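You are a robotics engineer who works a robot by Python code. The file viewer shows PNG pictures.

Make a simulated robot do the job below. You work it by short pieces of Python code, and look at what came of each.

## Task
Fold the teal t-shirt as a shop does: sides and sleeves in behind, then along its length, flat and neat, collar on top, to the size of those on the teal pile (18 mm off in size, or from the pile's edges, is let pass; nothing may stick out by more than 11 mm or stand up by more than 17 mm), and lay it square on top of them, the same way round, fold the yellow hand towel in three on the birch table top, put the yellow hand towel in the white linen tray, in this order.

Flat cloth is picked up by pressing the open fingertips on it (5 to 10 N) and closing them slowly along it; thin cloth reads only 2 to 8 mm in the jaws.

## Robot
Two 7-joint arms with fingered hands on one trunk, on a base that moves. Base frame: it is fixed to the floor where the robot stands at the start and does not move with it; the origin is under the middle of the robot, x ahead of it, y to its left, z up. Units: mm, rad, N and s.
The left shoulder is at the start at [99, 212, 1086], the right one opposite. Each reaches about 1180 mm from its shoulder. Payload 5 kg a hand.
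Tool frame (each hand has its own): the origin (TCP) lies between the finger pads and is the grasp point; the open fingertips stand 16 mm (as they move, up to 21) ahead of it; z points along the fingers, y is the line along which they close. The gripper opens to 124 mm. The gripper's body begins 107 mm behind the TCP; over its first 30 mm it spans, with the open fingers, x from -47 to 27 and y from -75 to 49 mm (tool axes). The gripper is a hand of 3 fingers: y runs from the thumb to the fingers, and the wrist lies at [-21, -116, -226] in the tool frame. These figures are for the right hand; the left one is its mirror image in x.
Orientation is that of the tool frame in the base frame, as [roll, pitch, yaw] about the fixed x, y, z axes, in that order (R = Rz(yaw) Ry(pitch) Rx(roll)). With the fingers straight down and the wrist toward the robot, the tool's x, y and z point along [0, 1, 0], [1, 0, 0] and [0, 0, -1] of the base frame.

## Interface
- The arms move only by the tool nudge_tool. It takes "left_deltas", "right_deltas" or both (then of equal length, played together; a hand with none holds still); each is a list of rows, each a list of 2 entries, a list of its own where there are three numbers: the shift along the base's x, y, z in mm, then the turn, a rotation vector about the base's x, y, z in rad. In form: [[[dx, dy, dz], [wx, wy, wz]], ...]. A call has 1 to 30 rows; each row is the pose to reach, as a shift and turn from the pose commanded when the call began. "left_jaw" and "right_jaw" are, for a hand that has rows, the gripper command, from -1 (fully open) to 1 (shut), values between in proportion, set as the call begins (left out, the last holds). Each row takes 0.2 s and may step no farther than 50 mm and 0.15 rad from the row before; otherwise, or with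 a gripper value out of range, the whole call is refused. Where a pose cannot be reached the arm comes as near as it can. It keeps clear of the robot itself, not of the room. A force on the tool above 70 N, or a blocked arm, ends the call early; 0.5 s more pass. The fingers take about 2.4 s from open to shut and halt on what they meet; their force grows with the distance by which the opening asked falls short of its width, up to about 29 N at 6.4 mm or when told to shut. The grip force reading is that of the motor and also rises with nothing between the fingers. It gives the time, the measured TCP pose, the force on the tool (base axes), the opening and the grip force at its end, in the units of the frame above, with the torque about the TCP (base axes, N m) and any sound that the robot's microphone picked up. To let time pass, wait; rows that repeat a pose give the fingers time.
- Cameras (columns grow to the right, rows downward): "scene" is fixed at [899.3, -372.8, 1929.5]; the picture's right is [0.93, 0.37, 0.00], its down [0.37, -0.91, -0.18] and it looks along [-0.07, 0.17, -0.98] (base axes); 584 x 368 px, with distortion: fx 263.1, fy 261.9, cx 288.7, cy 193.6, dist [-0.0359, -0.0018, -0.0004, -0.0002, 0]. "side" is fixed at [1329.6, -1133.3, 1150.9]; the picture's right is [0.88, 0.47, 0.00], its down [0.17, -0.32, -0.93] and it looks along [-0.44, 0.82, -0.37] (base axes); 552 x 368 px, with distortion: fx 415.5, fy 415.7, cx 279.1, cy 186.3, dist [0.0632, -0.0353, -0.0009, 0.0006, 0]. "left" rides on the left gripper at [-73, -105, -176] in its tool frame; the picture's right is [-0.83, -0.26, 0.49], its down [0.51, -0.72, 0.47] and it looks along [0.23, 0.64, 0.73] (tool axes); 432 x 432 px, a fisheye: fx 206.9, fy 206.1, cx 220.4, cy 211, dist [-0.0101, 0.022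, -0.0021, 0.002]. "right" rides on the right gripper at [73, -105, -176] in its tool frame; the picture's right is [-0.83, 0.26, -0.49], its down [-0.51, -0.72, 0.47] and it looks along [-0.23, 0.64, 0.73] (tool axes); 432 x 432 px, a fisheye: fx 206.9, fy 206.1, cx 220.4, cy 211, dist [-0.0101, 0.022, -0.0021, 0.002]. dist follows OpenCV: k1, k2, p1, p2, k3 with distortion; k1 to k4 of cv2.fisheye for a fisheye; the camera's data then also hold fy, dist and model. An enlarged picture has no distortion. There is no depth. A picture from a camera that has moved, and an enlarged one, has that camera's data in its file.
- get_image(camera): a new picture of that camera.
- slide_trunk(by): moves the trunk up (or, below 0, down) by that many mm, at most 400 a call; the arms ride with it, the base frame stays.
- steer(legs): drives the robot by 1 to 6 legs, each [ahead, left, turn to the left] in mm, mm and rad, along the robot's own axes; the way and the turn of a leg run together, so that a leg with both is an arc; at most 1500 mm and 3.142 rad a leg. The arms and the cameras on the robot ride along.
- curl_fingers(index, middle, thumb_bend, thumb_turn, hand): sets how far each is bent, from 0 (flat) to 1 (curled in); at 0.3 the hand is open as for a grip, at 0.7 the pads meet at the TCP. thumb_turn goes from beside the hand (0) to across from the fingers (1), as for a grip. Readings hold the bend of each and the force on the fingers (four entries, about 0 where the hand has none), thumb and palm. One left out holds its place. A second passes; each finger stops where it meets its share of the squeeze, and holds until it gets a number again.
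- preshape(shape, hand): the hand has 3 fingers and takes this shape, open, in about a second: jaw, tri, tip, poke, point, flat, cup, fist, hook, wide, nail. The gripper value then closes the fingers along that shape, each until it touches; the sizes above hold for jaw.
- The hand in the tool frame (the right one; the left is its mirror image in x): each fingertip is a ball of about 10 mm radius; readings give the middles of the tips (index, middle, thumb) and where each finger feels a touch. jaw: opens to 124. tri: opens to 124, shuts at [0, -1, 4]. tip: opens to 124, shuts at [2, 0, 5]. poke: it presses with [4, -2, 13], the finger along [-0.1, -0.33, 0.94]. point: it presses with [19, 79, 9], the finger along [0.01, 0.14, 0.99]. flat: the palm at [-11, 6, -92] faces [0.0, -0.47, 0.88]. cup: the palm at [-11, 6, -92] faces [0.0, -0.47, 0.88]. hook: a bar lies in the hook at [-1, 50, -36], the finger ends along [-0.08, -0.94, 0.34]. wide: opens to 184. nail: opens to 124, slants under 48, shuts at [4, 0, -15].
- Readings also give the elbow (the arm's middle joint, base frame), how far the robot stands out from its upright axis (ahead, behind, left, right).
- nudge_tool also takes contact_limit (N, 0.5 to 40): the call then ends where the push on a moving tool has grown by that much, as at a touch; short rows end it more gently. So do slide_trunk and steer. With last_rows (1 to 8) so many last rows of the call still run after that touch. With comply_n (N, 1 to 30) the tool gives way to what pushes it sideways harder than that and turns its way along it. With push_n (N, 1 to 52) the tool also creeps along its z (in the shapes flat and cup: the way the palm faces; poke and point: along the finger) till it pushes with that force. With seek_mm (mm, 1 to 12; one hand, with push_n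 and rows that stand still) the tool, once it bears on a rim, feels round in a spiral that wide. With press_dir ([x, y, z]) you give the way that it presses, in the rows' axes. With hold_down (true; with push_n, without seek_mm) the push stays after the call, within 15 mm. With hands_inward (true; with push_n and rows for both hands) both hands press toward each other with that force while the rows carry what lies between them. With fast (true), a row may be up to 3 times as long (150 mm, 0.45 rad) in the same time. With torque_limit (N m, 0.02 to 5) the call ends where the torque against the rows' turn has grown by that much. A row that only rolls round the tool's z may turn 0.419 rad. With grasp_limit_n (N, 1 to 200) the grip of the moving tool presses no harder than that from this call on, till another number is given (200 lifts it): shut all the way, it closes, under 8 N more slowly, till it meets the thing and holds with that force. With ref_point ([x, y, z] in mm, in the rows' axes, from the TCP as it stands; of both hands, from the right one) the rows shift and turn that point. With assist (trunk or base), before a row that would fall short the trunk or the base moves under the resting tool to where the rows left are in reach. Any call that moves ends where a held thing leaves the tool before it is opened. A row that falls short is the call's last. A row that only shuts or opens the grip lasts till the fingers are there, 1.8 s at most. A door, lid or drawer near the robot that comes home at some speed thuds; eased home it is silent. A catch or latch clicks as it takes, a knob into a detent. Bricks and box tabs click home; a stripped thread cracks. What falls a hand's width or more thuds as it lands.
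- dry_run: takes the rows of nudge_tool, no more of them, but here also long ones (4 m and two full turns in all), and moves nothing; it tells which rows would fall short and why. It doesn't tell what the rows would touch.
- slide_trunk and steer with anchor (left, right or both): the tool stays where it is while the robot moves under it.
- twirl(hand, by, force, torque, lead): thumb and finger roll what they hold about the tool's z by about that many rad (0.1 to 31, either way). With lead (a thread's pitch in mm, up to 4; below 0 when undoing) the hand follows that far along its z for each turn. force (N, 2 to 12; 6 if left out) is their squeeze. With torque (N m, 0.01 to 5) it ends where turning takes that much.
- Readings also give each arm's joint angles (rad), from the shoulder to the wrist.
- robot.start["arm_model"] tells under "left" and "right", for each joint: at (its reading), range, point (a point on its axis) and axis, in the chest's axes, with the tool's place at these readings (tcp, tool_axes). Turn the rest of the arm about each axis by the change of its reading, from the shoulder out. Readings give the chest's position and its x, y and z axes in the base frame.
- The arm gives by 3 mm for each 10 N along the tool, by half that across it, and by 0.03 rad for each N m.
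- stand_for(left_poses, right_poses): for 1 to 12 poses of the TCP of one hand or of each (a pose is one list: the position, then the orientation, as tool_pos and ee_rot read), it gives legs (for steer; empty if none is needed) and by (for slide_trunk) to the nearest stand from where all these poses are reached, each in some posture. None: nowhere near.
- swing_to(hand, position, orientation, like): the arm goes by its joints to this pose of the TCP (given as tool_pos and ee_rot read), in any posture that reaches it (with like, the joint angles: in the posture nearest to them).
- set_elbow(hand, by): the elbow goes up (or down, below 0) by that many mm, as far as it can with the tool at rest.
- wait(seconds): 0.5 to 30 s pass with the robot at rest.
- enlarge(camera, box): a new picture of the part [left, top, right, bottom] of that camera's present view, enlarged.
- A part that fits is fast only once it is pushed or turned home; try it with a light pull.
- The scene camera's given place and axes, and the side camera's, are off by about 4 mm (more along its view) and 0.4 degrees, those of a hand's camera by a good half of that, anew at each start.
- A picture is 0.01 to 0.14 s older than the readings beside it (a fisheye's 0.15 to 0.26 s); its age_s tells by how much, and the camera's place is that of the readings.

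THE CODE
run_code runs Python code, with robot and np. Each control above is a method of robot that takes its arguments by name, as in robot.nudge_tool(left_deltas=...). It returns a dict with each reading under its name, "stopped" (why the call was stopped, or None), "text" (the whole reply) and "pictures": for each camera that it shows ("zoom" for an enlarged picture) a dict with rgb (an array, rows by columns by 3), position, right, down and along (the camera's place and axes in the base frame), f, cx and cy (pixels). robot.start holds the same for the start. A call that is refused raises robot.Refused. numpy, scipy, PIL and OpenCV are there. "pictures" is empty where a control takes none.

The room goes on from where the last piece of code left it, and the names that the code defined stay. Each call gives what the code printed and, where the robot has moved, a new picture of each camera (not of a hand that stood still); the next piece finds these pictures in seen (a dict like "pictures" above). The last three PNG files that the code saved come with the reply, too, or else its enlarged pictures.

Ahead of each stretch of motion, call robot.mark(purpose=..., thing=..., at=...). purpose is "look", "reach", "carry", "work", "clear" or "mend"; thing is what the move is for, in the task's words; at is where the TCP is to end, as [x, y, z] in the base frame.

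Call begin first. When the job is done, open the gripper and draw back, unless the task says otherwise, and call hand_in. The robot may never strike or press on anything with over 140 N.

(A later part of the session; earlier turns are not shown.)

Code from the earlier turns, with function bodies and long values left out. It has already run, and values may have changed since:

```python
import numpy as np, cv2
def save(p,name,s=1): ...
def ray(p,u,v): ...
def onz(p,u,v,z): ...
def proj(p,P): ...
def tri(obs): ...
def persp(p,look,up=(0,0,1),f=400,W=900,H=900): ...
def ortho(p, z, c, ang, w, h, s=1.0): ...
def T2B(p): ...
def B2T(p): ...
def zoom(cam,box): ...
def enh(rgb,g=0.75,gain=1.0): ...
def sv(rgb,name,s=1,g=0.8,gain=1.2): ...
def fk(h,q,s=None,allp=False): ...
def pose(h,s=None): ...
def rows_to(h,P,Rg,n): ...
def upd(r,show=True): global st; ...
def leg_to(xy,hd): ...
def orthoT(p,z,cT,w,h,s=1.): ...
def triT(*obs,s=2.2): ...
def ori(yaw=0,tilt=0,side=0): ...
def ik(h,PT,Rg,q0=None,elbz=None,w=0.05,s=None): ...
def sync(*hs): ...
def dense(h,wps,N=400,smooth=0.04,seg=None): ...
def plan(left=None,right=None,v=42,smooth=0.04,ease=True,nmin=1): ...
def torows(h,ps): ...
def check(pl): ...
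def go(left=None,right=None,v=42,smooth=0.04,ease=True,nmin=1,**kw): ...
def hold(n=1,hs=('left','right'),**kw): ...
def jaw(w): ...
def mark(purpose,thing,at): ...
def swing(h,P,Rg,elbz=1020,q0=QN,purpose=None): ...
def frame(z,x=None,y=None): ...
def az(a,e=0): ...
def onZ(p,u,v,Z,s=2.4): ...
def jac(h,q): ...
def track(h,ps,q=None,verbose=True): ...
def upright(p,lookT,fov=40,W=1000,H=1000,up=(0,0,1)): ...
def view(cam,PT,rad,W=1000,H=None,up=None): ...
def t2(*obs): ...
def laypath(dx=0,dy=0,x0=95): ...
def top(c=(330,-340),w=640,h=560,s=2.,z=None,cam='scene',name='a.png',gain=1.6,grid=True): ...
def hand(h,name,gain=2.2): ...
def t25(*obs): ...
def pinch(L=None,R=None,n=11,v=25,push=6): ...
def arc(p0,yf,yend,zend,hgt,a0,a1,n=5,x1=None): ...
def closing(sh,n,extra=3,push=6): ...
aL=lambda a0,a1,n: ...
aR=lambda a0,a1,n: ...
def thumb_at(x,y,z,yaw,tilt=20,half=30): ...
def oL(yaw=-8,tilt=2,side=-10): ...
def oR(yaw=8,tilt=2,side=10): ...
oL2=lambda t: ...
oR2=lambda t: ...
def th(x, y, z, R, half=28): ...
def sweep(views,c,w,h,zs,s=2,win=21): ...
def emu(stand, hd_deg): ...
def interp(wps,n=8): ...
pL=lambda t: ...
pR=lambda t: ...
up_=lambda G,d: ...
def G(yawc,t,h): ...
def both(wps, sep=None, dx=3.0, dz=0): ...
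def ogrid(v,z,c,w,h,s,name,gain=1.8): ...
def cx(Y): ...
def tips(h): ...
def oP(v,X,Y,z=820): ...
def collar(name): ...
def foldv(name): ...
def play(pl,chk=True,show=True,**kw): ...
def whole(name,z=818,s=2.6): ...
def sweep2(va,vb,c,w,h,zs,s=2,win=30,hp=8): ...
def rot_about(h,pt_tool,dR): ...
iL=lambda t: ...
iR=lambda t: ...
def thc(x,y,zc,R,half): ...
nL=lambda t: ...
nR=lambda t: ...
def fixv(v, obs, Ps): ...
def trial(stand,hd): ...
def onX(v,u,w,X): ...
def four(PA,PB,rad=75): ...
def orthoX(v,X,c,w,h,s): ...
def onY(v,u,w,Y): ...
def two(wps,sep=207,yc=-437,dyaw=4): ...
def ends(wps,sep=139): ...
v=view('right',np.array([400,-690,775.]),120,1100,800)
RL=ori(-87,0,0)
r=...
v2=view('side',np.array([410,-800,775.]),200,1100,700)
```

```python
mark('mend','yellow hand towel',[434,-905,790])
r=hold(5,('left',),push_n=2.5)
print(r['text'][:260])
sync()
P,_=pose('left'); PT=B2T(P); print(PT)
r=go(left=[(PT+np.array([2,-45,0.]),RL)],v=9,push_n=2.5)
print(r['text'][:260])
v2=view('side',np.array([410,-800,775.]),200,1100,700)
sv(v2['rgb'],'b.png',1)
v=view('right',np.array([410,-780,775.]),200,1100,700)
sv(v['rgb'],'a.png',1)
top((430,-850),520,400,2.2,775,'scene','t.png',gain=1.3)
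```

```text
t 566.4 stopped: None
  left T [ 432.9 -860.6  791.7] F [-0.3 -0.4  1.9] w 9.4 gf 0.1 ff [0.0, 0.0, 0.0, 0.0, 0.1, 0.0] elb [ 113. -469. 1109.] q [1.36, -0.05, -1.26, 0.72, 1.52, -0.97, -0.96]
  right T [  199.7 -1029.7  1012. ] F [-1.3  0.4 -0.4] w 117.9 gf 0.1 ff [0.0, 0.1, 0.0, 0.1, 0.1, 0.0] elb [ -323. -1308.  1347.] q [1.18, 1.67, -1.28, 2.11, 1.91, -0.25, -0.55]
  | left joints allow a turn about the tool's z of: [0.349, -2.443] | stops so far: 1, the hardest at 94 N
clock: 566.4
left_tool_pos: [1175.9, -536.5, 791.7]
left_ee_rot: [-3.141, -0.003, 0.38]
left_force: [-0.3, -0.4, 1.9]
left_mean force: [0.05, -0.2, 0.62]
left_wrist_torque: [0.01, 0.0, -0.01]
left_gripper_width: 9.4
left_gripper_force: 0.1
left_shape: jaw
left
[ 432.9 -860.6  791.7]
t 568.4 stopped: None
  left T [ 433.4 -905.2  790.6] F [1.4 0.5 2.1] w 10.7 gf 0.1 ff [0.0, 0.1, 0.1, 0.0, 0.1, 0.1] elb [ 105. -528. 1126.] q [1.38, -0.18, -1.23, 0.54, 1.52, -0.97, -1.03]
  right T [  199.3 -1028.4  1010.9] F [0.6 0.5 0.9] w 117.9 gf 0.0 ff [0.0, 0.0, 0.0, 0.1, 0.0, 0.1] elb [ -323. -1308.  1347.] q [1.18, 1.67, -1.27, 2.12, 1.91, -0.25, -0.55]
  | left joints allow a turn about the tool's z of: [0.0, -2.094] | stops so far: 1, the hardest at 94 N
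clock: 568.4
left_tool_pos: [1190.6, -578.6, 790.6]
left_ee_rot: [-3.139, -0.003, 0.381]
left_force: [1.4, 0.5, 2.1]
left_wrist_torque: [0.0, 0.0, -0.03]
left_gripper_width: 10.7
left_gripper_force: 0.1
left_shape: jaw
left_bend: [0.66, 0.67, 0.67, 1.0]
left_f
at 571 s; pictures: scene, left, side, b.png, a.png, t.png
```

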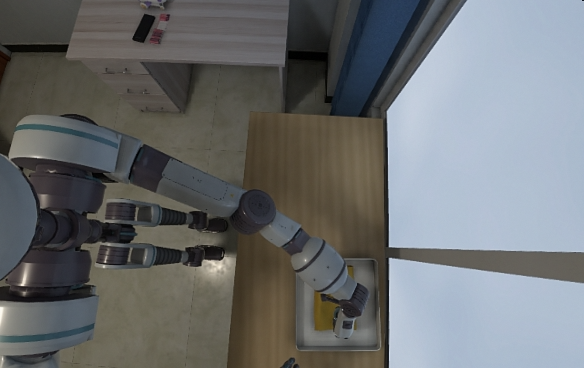

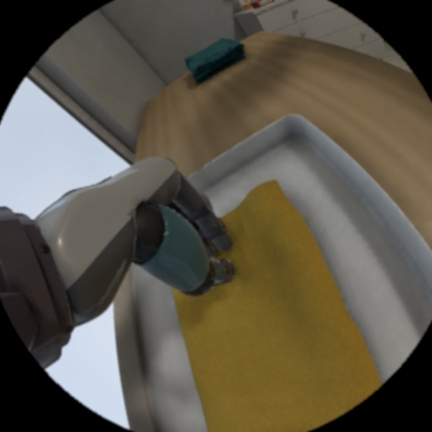

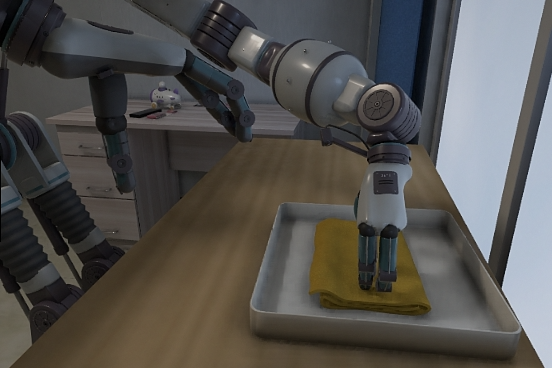

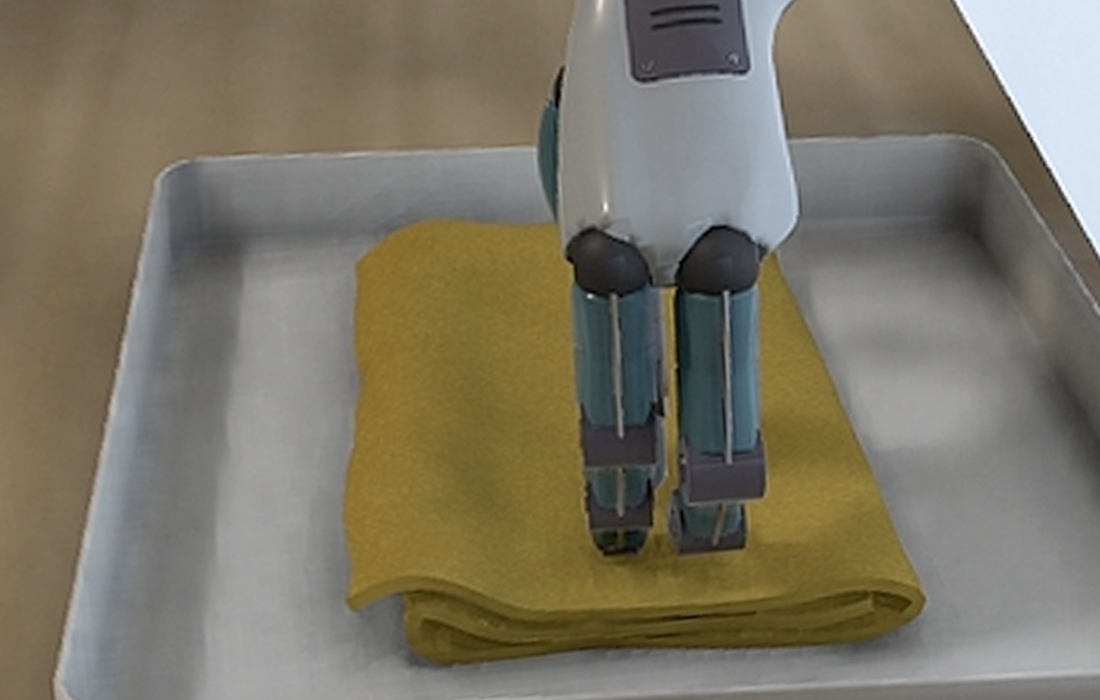

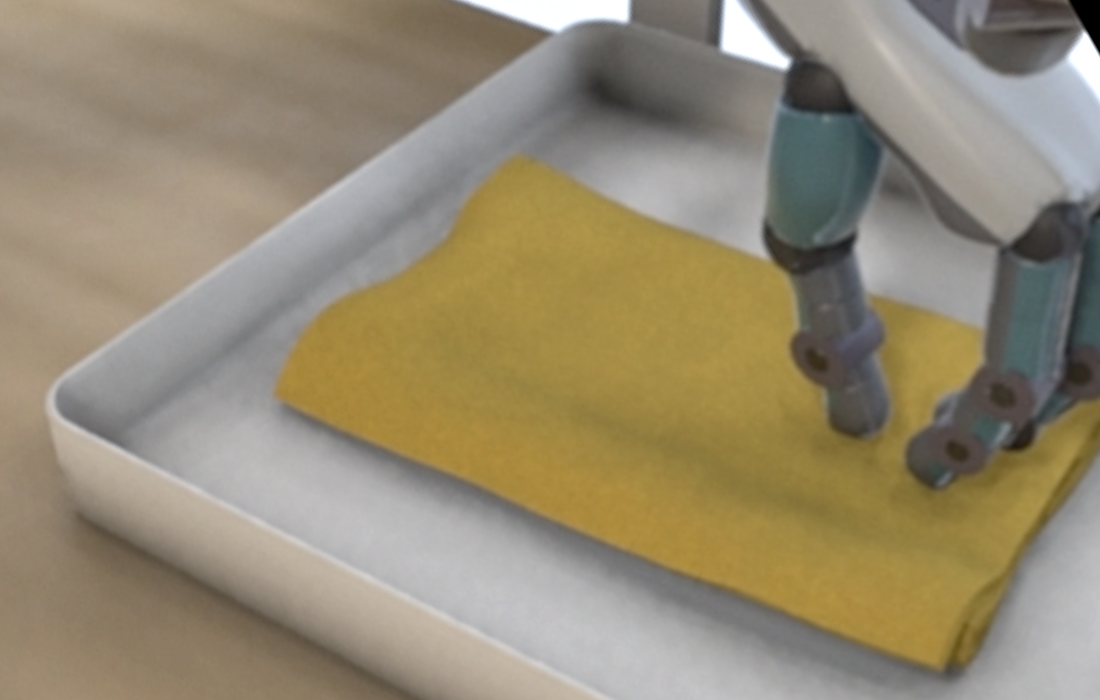

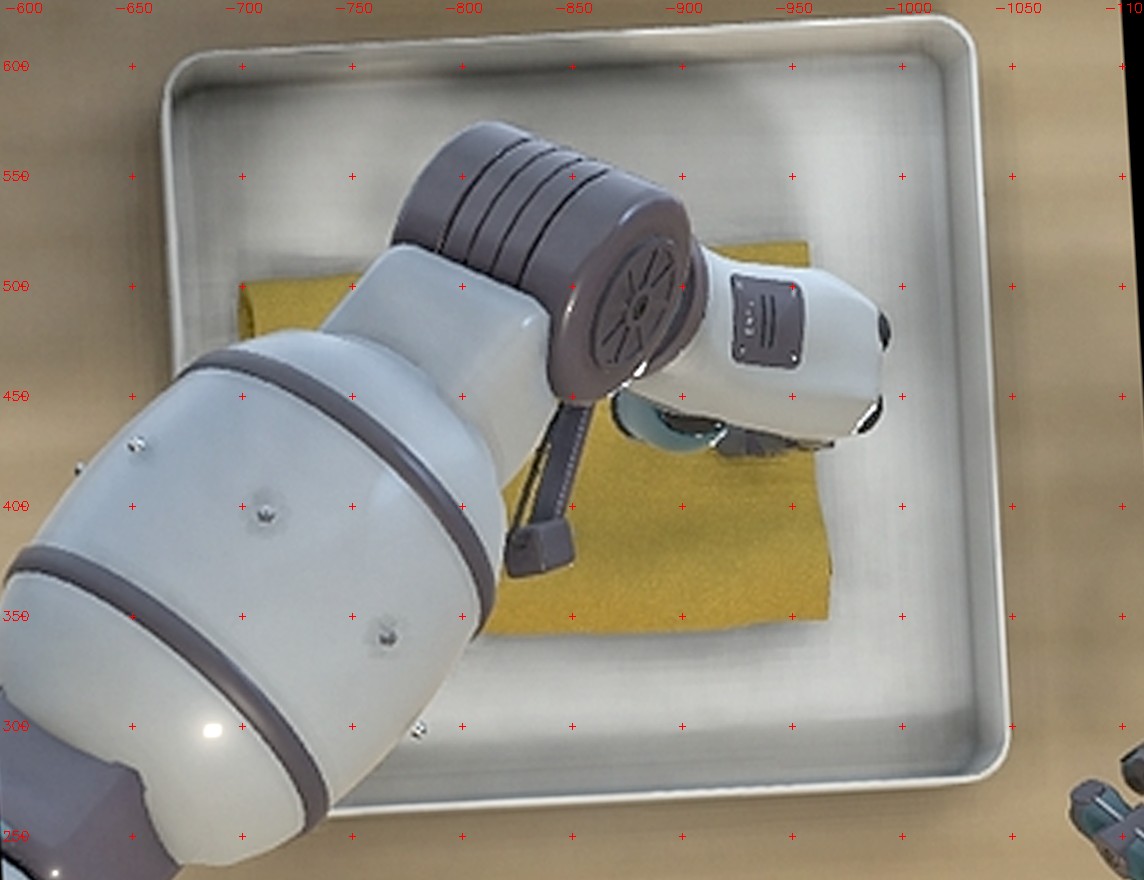

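```python
sync()
mark('clear','yellow hand towel',[330,-560,930])
r=go(left=[(np.array([432,-900,835.]),RL)],v=25,show=False)
r=go(left=[(np.array([415,-800,895.]),RL),(np.array([370,-660,925.]),ori(-85,5,0)),(np.array([330,-540,930.]),ori(-80,12,0))],v=42,left_jaw=-1)
print(r['text'][:260])
v2=view('side',np.array([420,-830,775.]),200,1100,700)
sv(v2['rgb'],'b.png',1)
v=view('left',np.array([420,-760,775.]),170,1100,700)
sv(v['rgb'],'a.png',1)
top((430,-850),520,400,2.2,775,'scene','t.png',gain=1.3)
```

```text
t 574.7 stopped: None
  left T [ 329.9 -538.7  930.5] F [ 0.2 -0.2 -0.2] w 116.1 gf 0.1 ff [0.1, 0.1, 0.1, 0.0, 0.0, 0.1] elb [   1.  -79. 1160.] q [1.34, 0.83, -1.26, 1.68, 1.81, -0.85, -0.84]
  right T [  199.4 -1028.8  1010.8] F [ 0.8 -0.9 -0.8] w 117.9 gf 0.1 ff [0.0, 0.0, 0.0, 0.0, 0.0, 0.1] elb [ -323. -1308.  1347.] q [1.18, 1.67, -1.27, 2.12, 1.91, -0.25, -0.55]
  | left joints allow a turn about the tool's z of: [2.618, -3.316] | stops so far: 1, the hardest at 94 N
clock: 574.7
left_tool_pos: [975.4, -264.4, 930.5]
left_ee_rot: [2.93, 0.001, 0.491]
left_force: [0.2, -0.2, -0.2]
left_wrist_torque: [0.01, 0.01, -0.01]
left_gripper_width: 116.1
left_gripper_force: 0.1
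left_shape: jaw
left_bend: [0.3, 0.3, 0.34, 0.97]
left_f
at 577 s; pictures: scene, left, side, b.png, a.png, t.png
```

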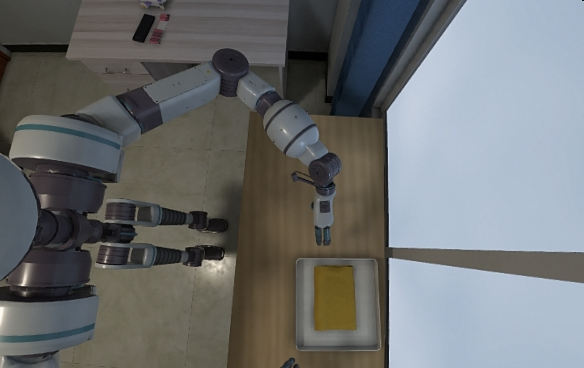

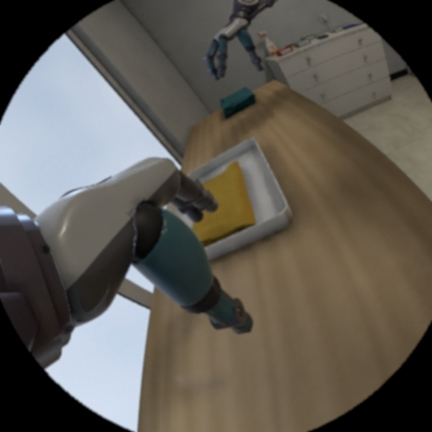

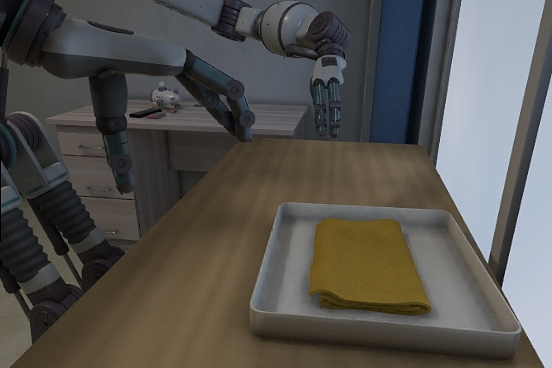

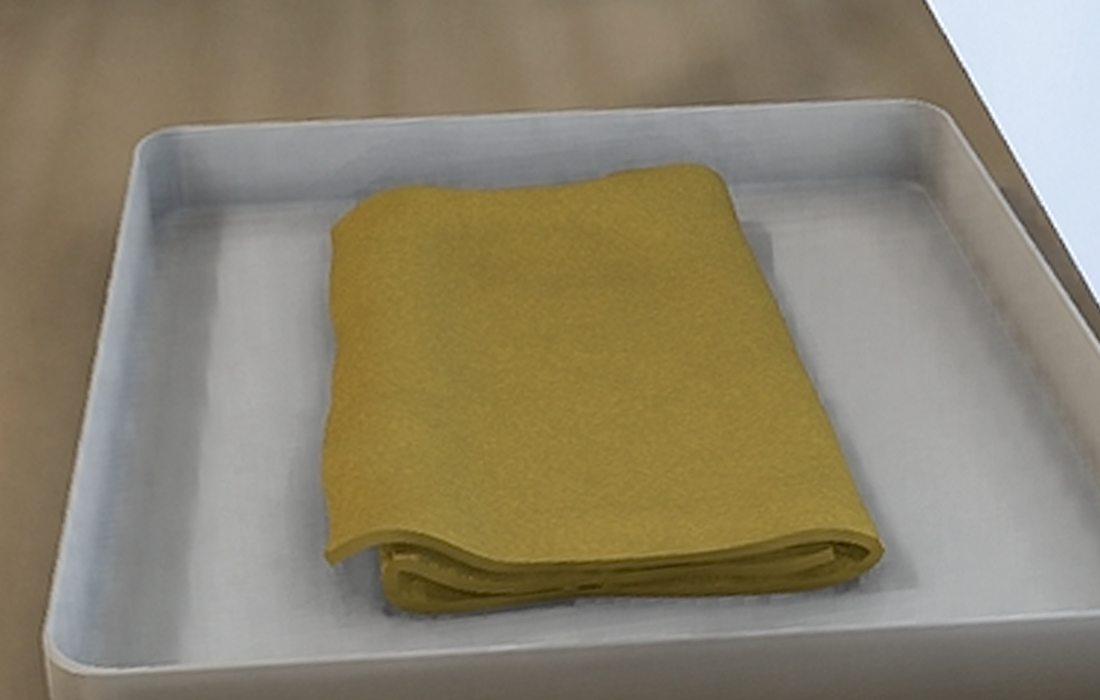

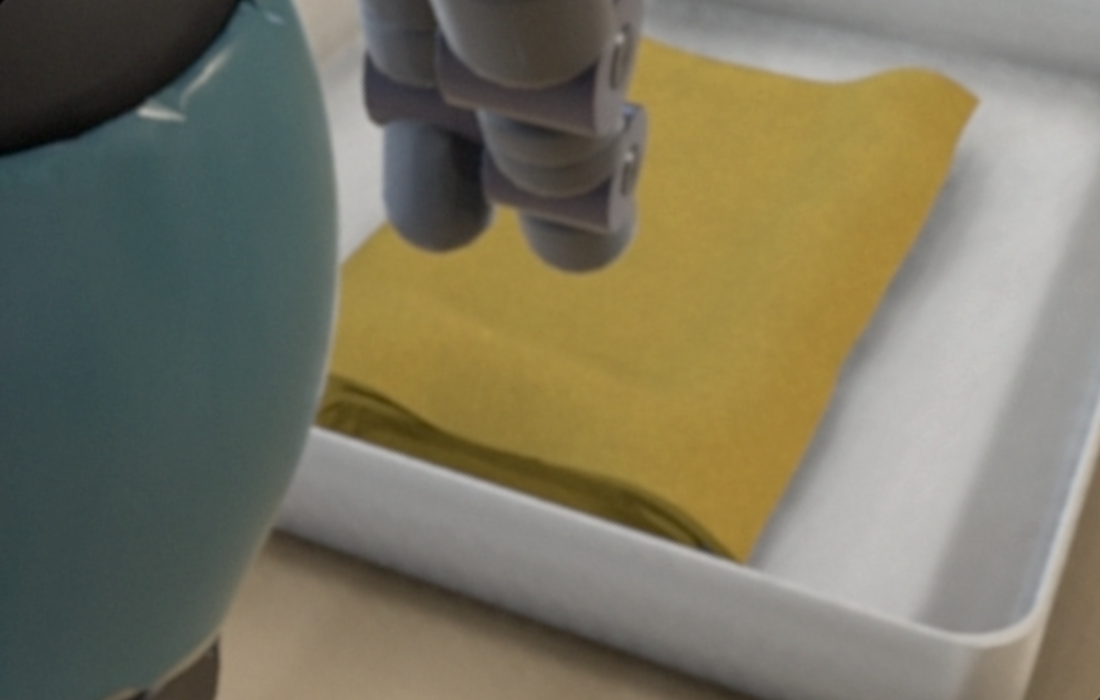

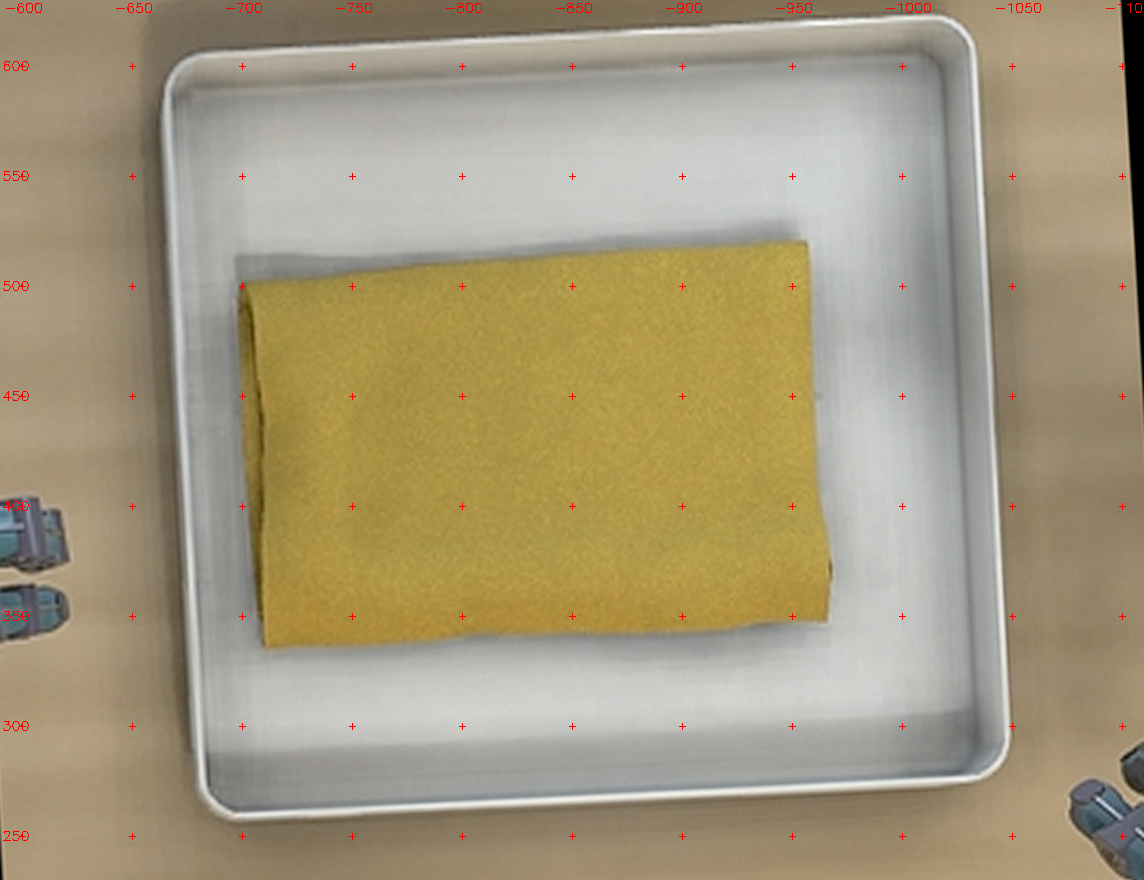

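```python
for (u,w) in [(700,165),(620,173),(520,189),(410,186),(332,230)]:
    print('left end',u,w,onY(v2,u,w,-706))
for (u,w) in [(850,527),(870,535),(820,594),(620,560),(620,595),(410,528),(420,613),(330,555)]:
    print('right end',u,w,onY(v2,u,w,-960))
r=robot.enlarge(camera='left',box=[205,70,275,130]); sv(r['pictures']['zoom']['rgb'],'a.png',2)
r=robot.get_image(camera='right'); sv(r['pictures']['right']['rgb'],'r.png',2)
v3=view('right',np.array([430,-800,775.]),190,1100,700); sv(v3['rgb'],'b.png',1)
```

```text
left end 700 165 [ 488.3 -706.   789.5]
left end 620 173 [ 455.2 -706.   786.6]
left end 520 189 [ 413.8 -706.   780.3]
left end 410 186 [ 368.4 -706.   782.8]
left end 332 230 [ 335.2 -706.   763.3]
right end 850 527 [ 506.1 -960.   784.9]
right end 870 535 [ 512.6 -960.   781.6]
right end 820 594 [ 498.5 -960.   759.5]
right end 620 560 [ 435.2 -960.   774.9]
right end 620 595 [ 435.4 -960.   761.5]
right end 410 528 [ 370.8 -960.   789.3]
right end 420 613 [ 372.8 -960.   756.8]
right end 330 555 [ 346.  -960.   780.1]
at 580 s; pictures: a.png, r.png, b.png
```

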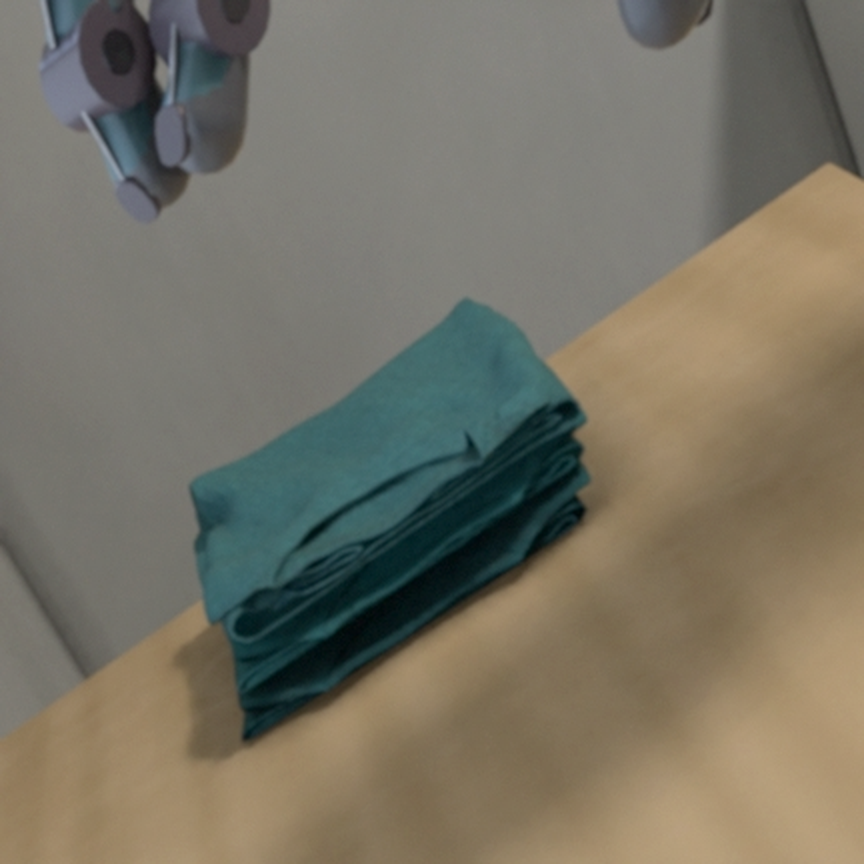

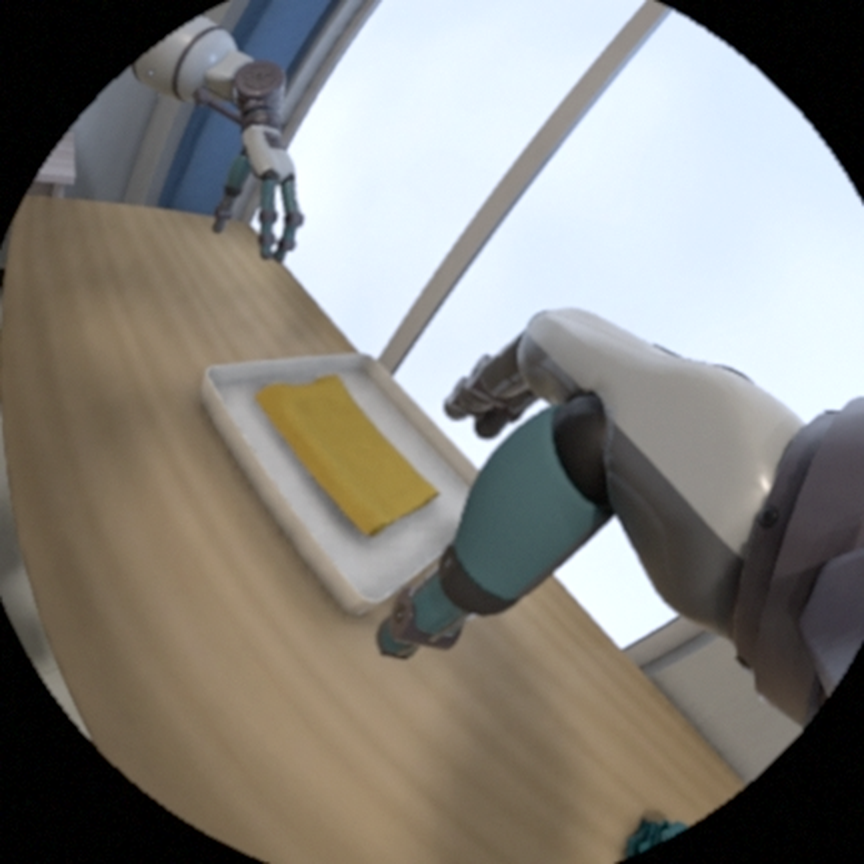

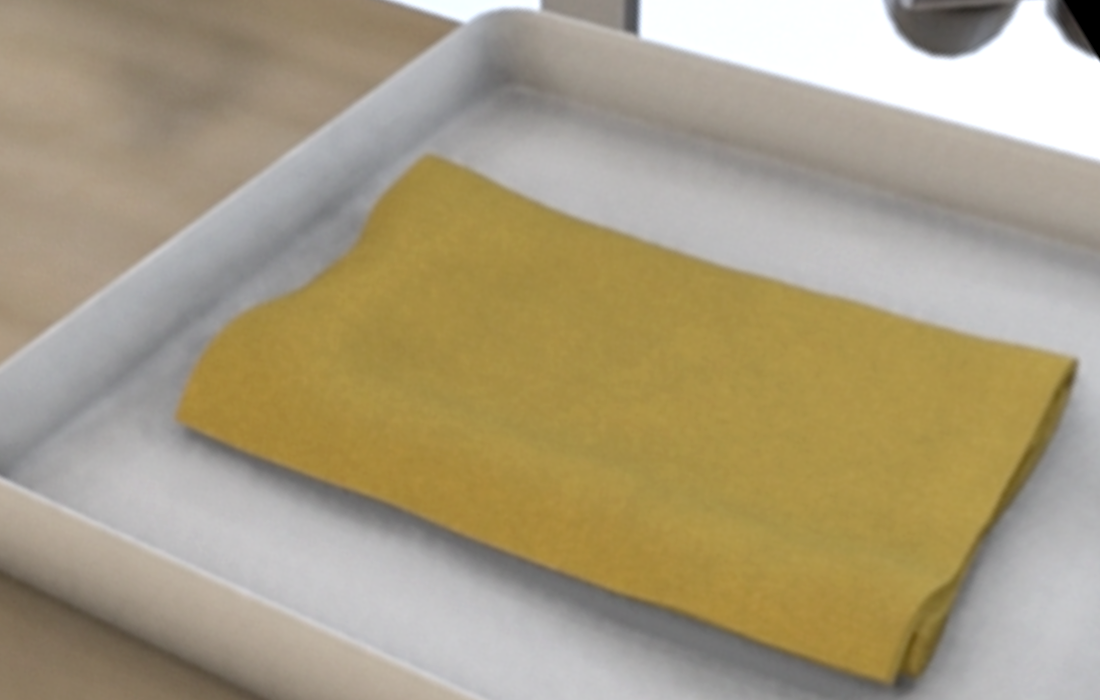

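Request:
hand_in()

```text
Handed in.
```

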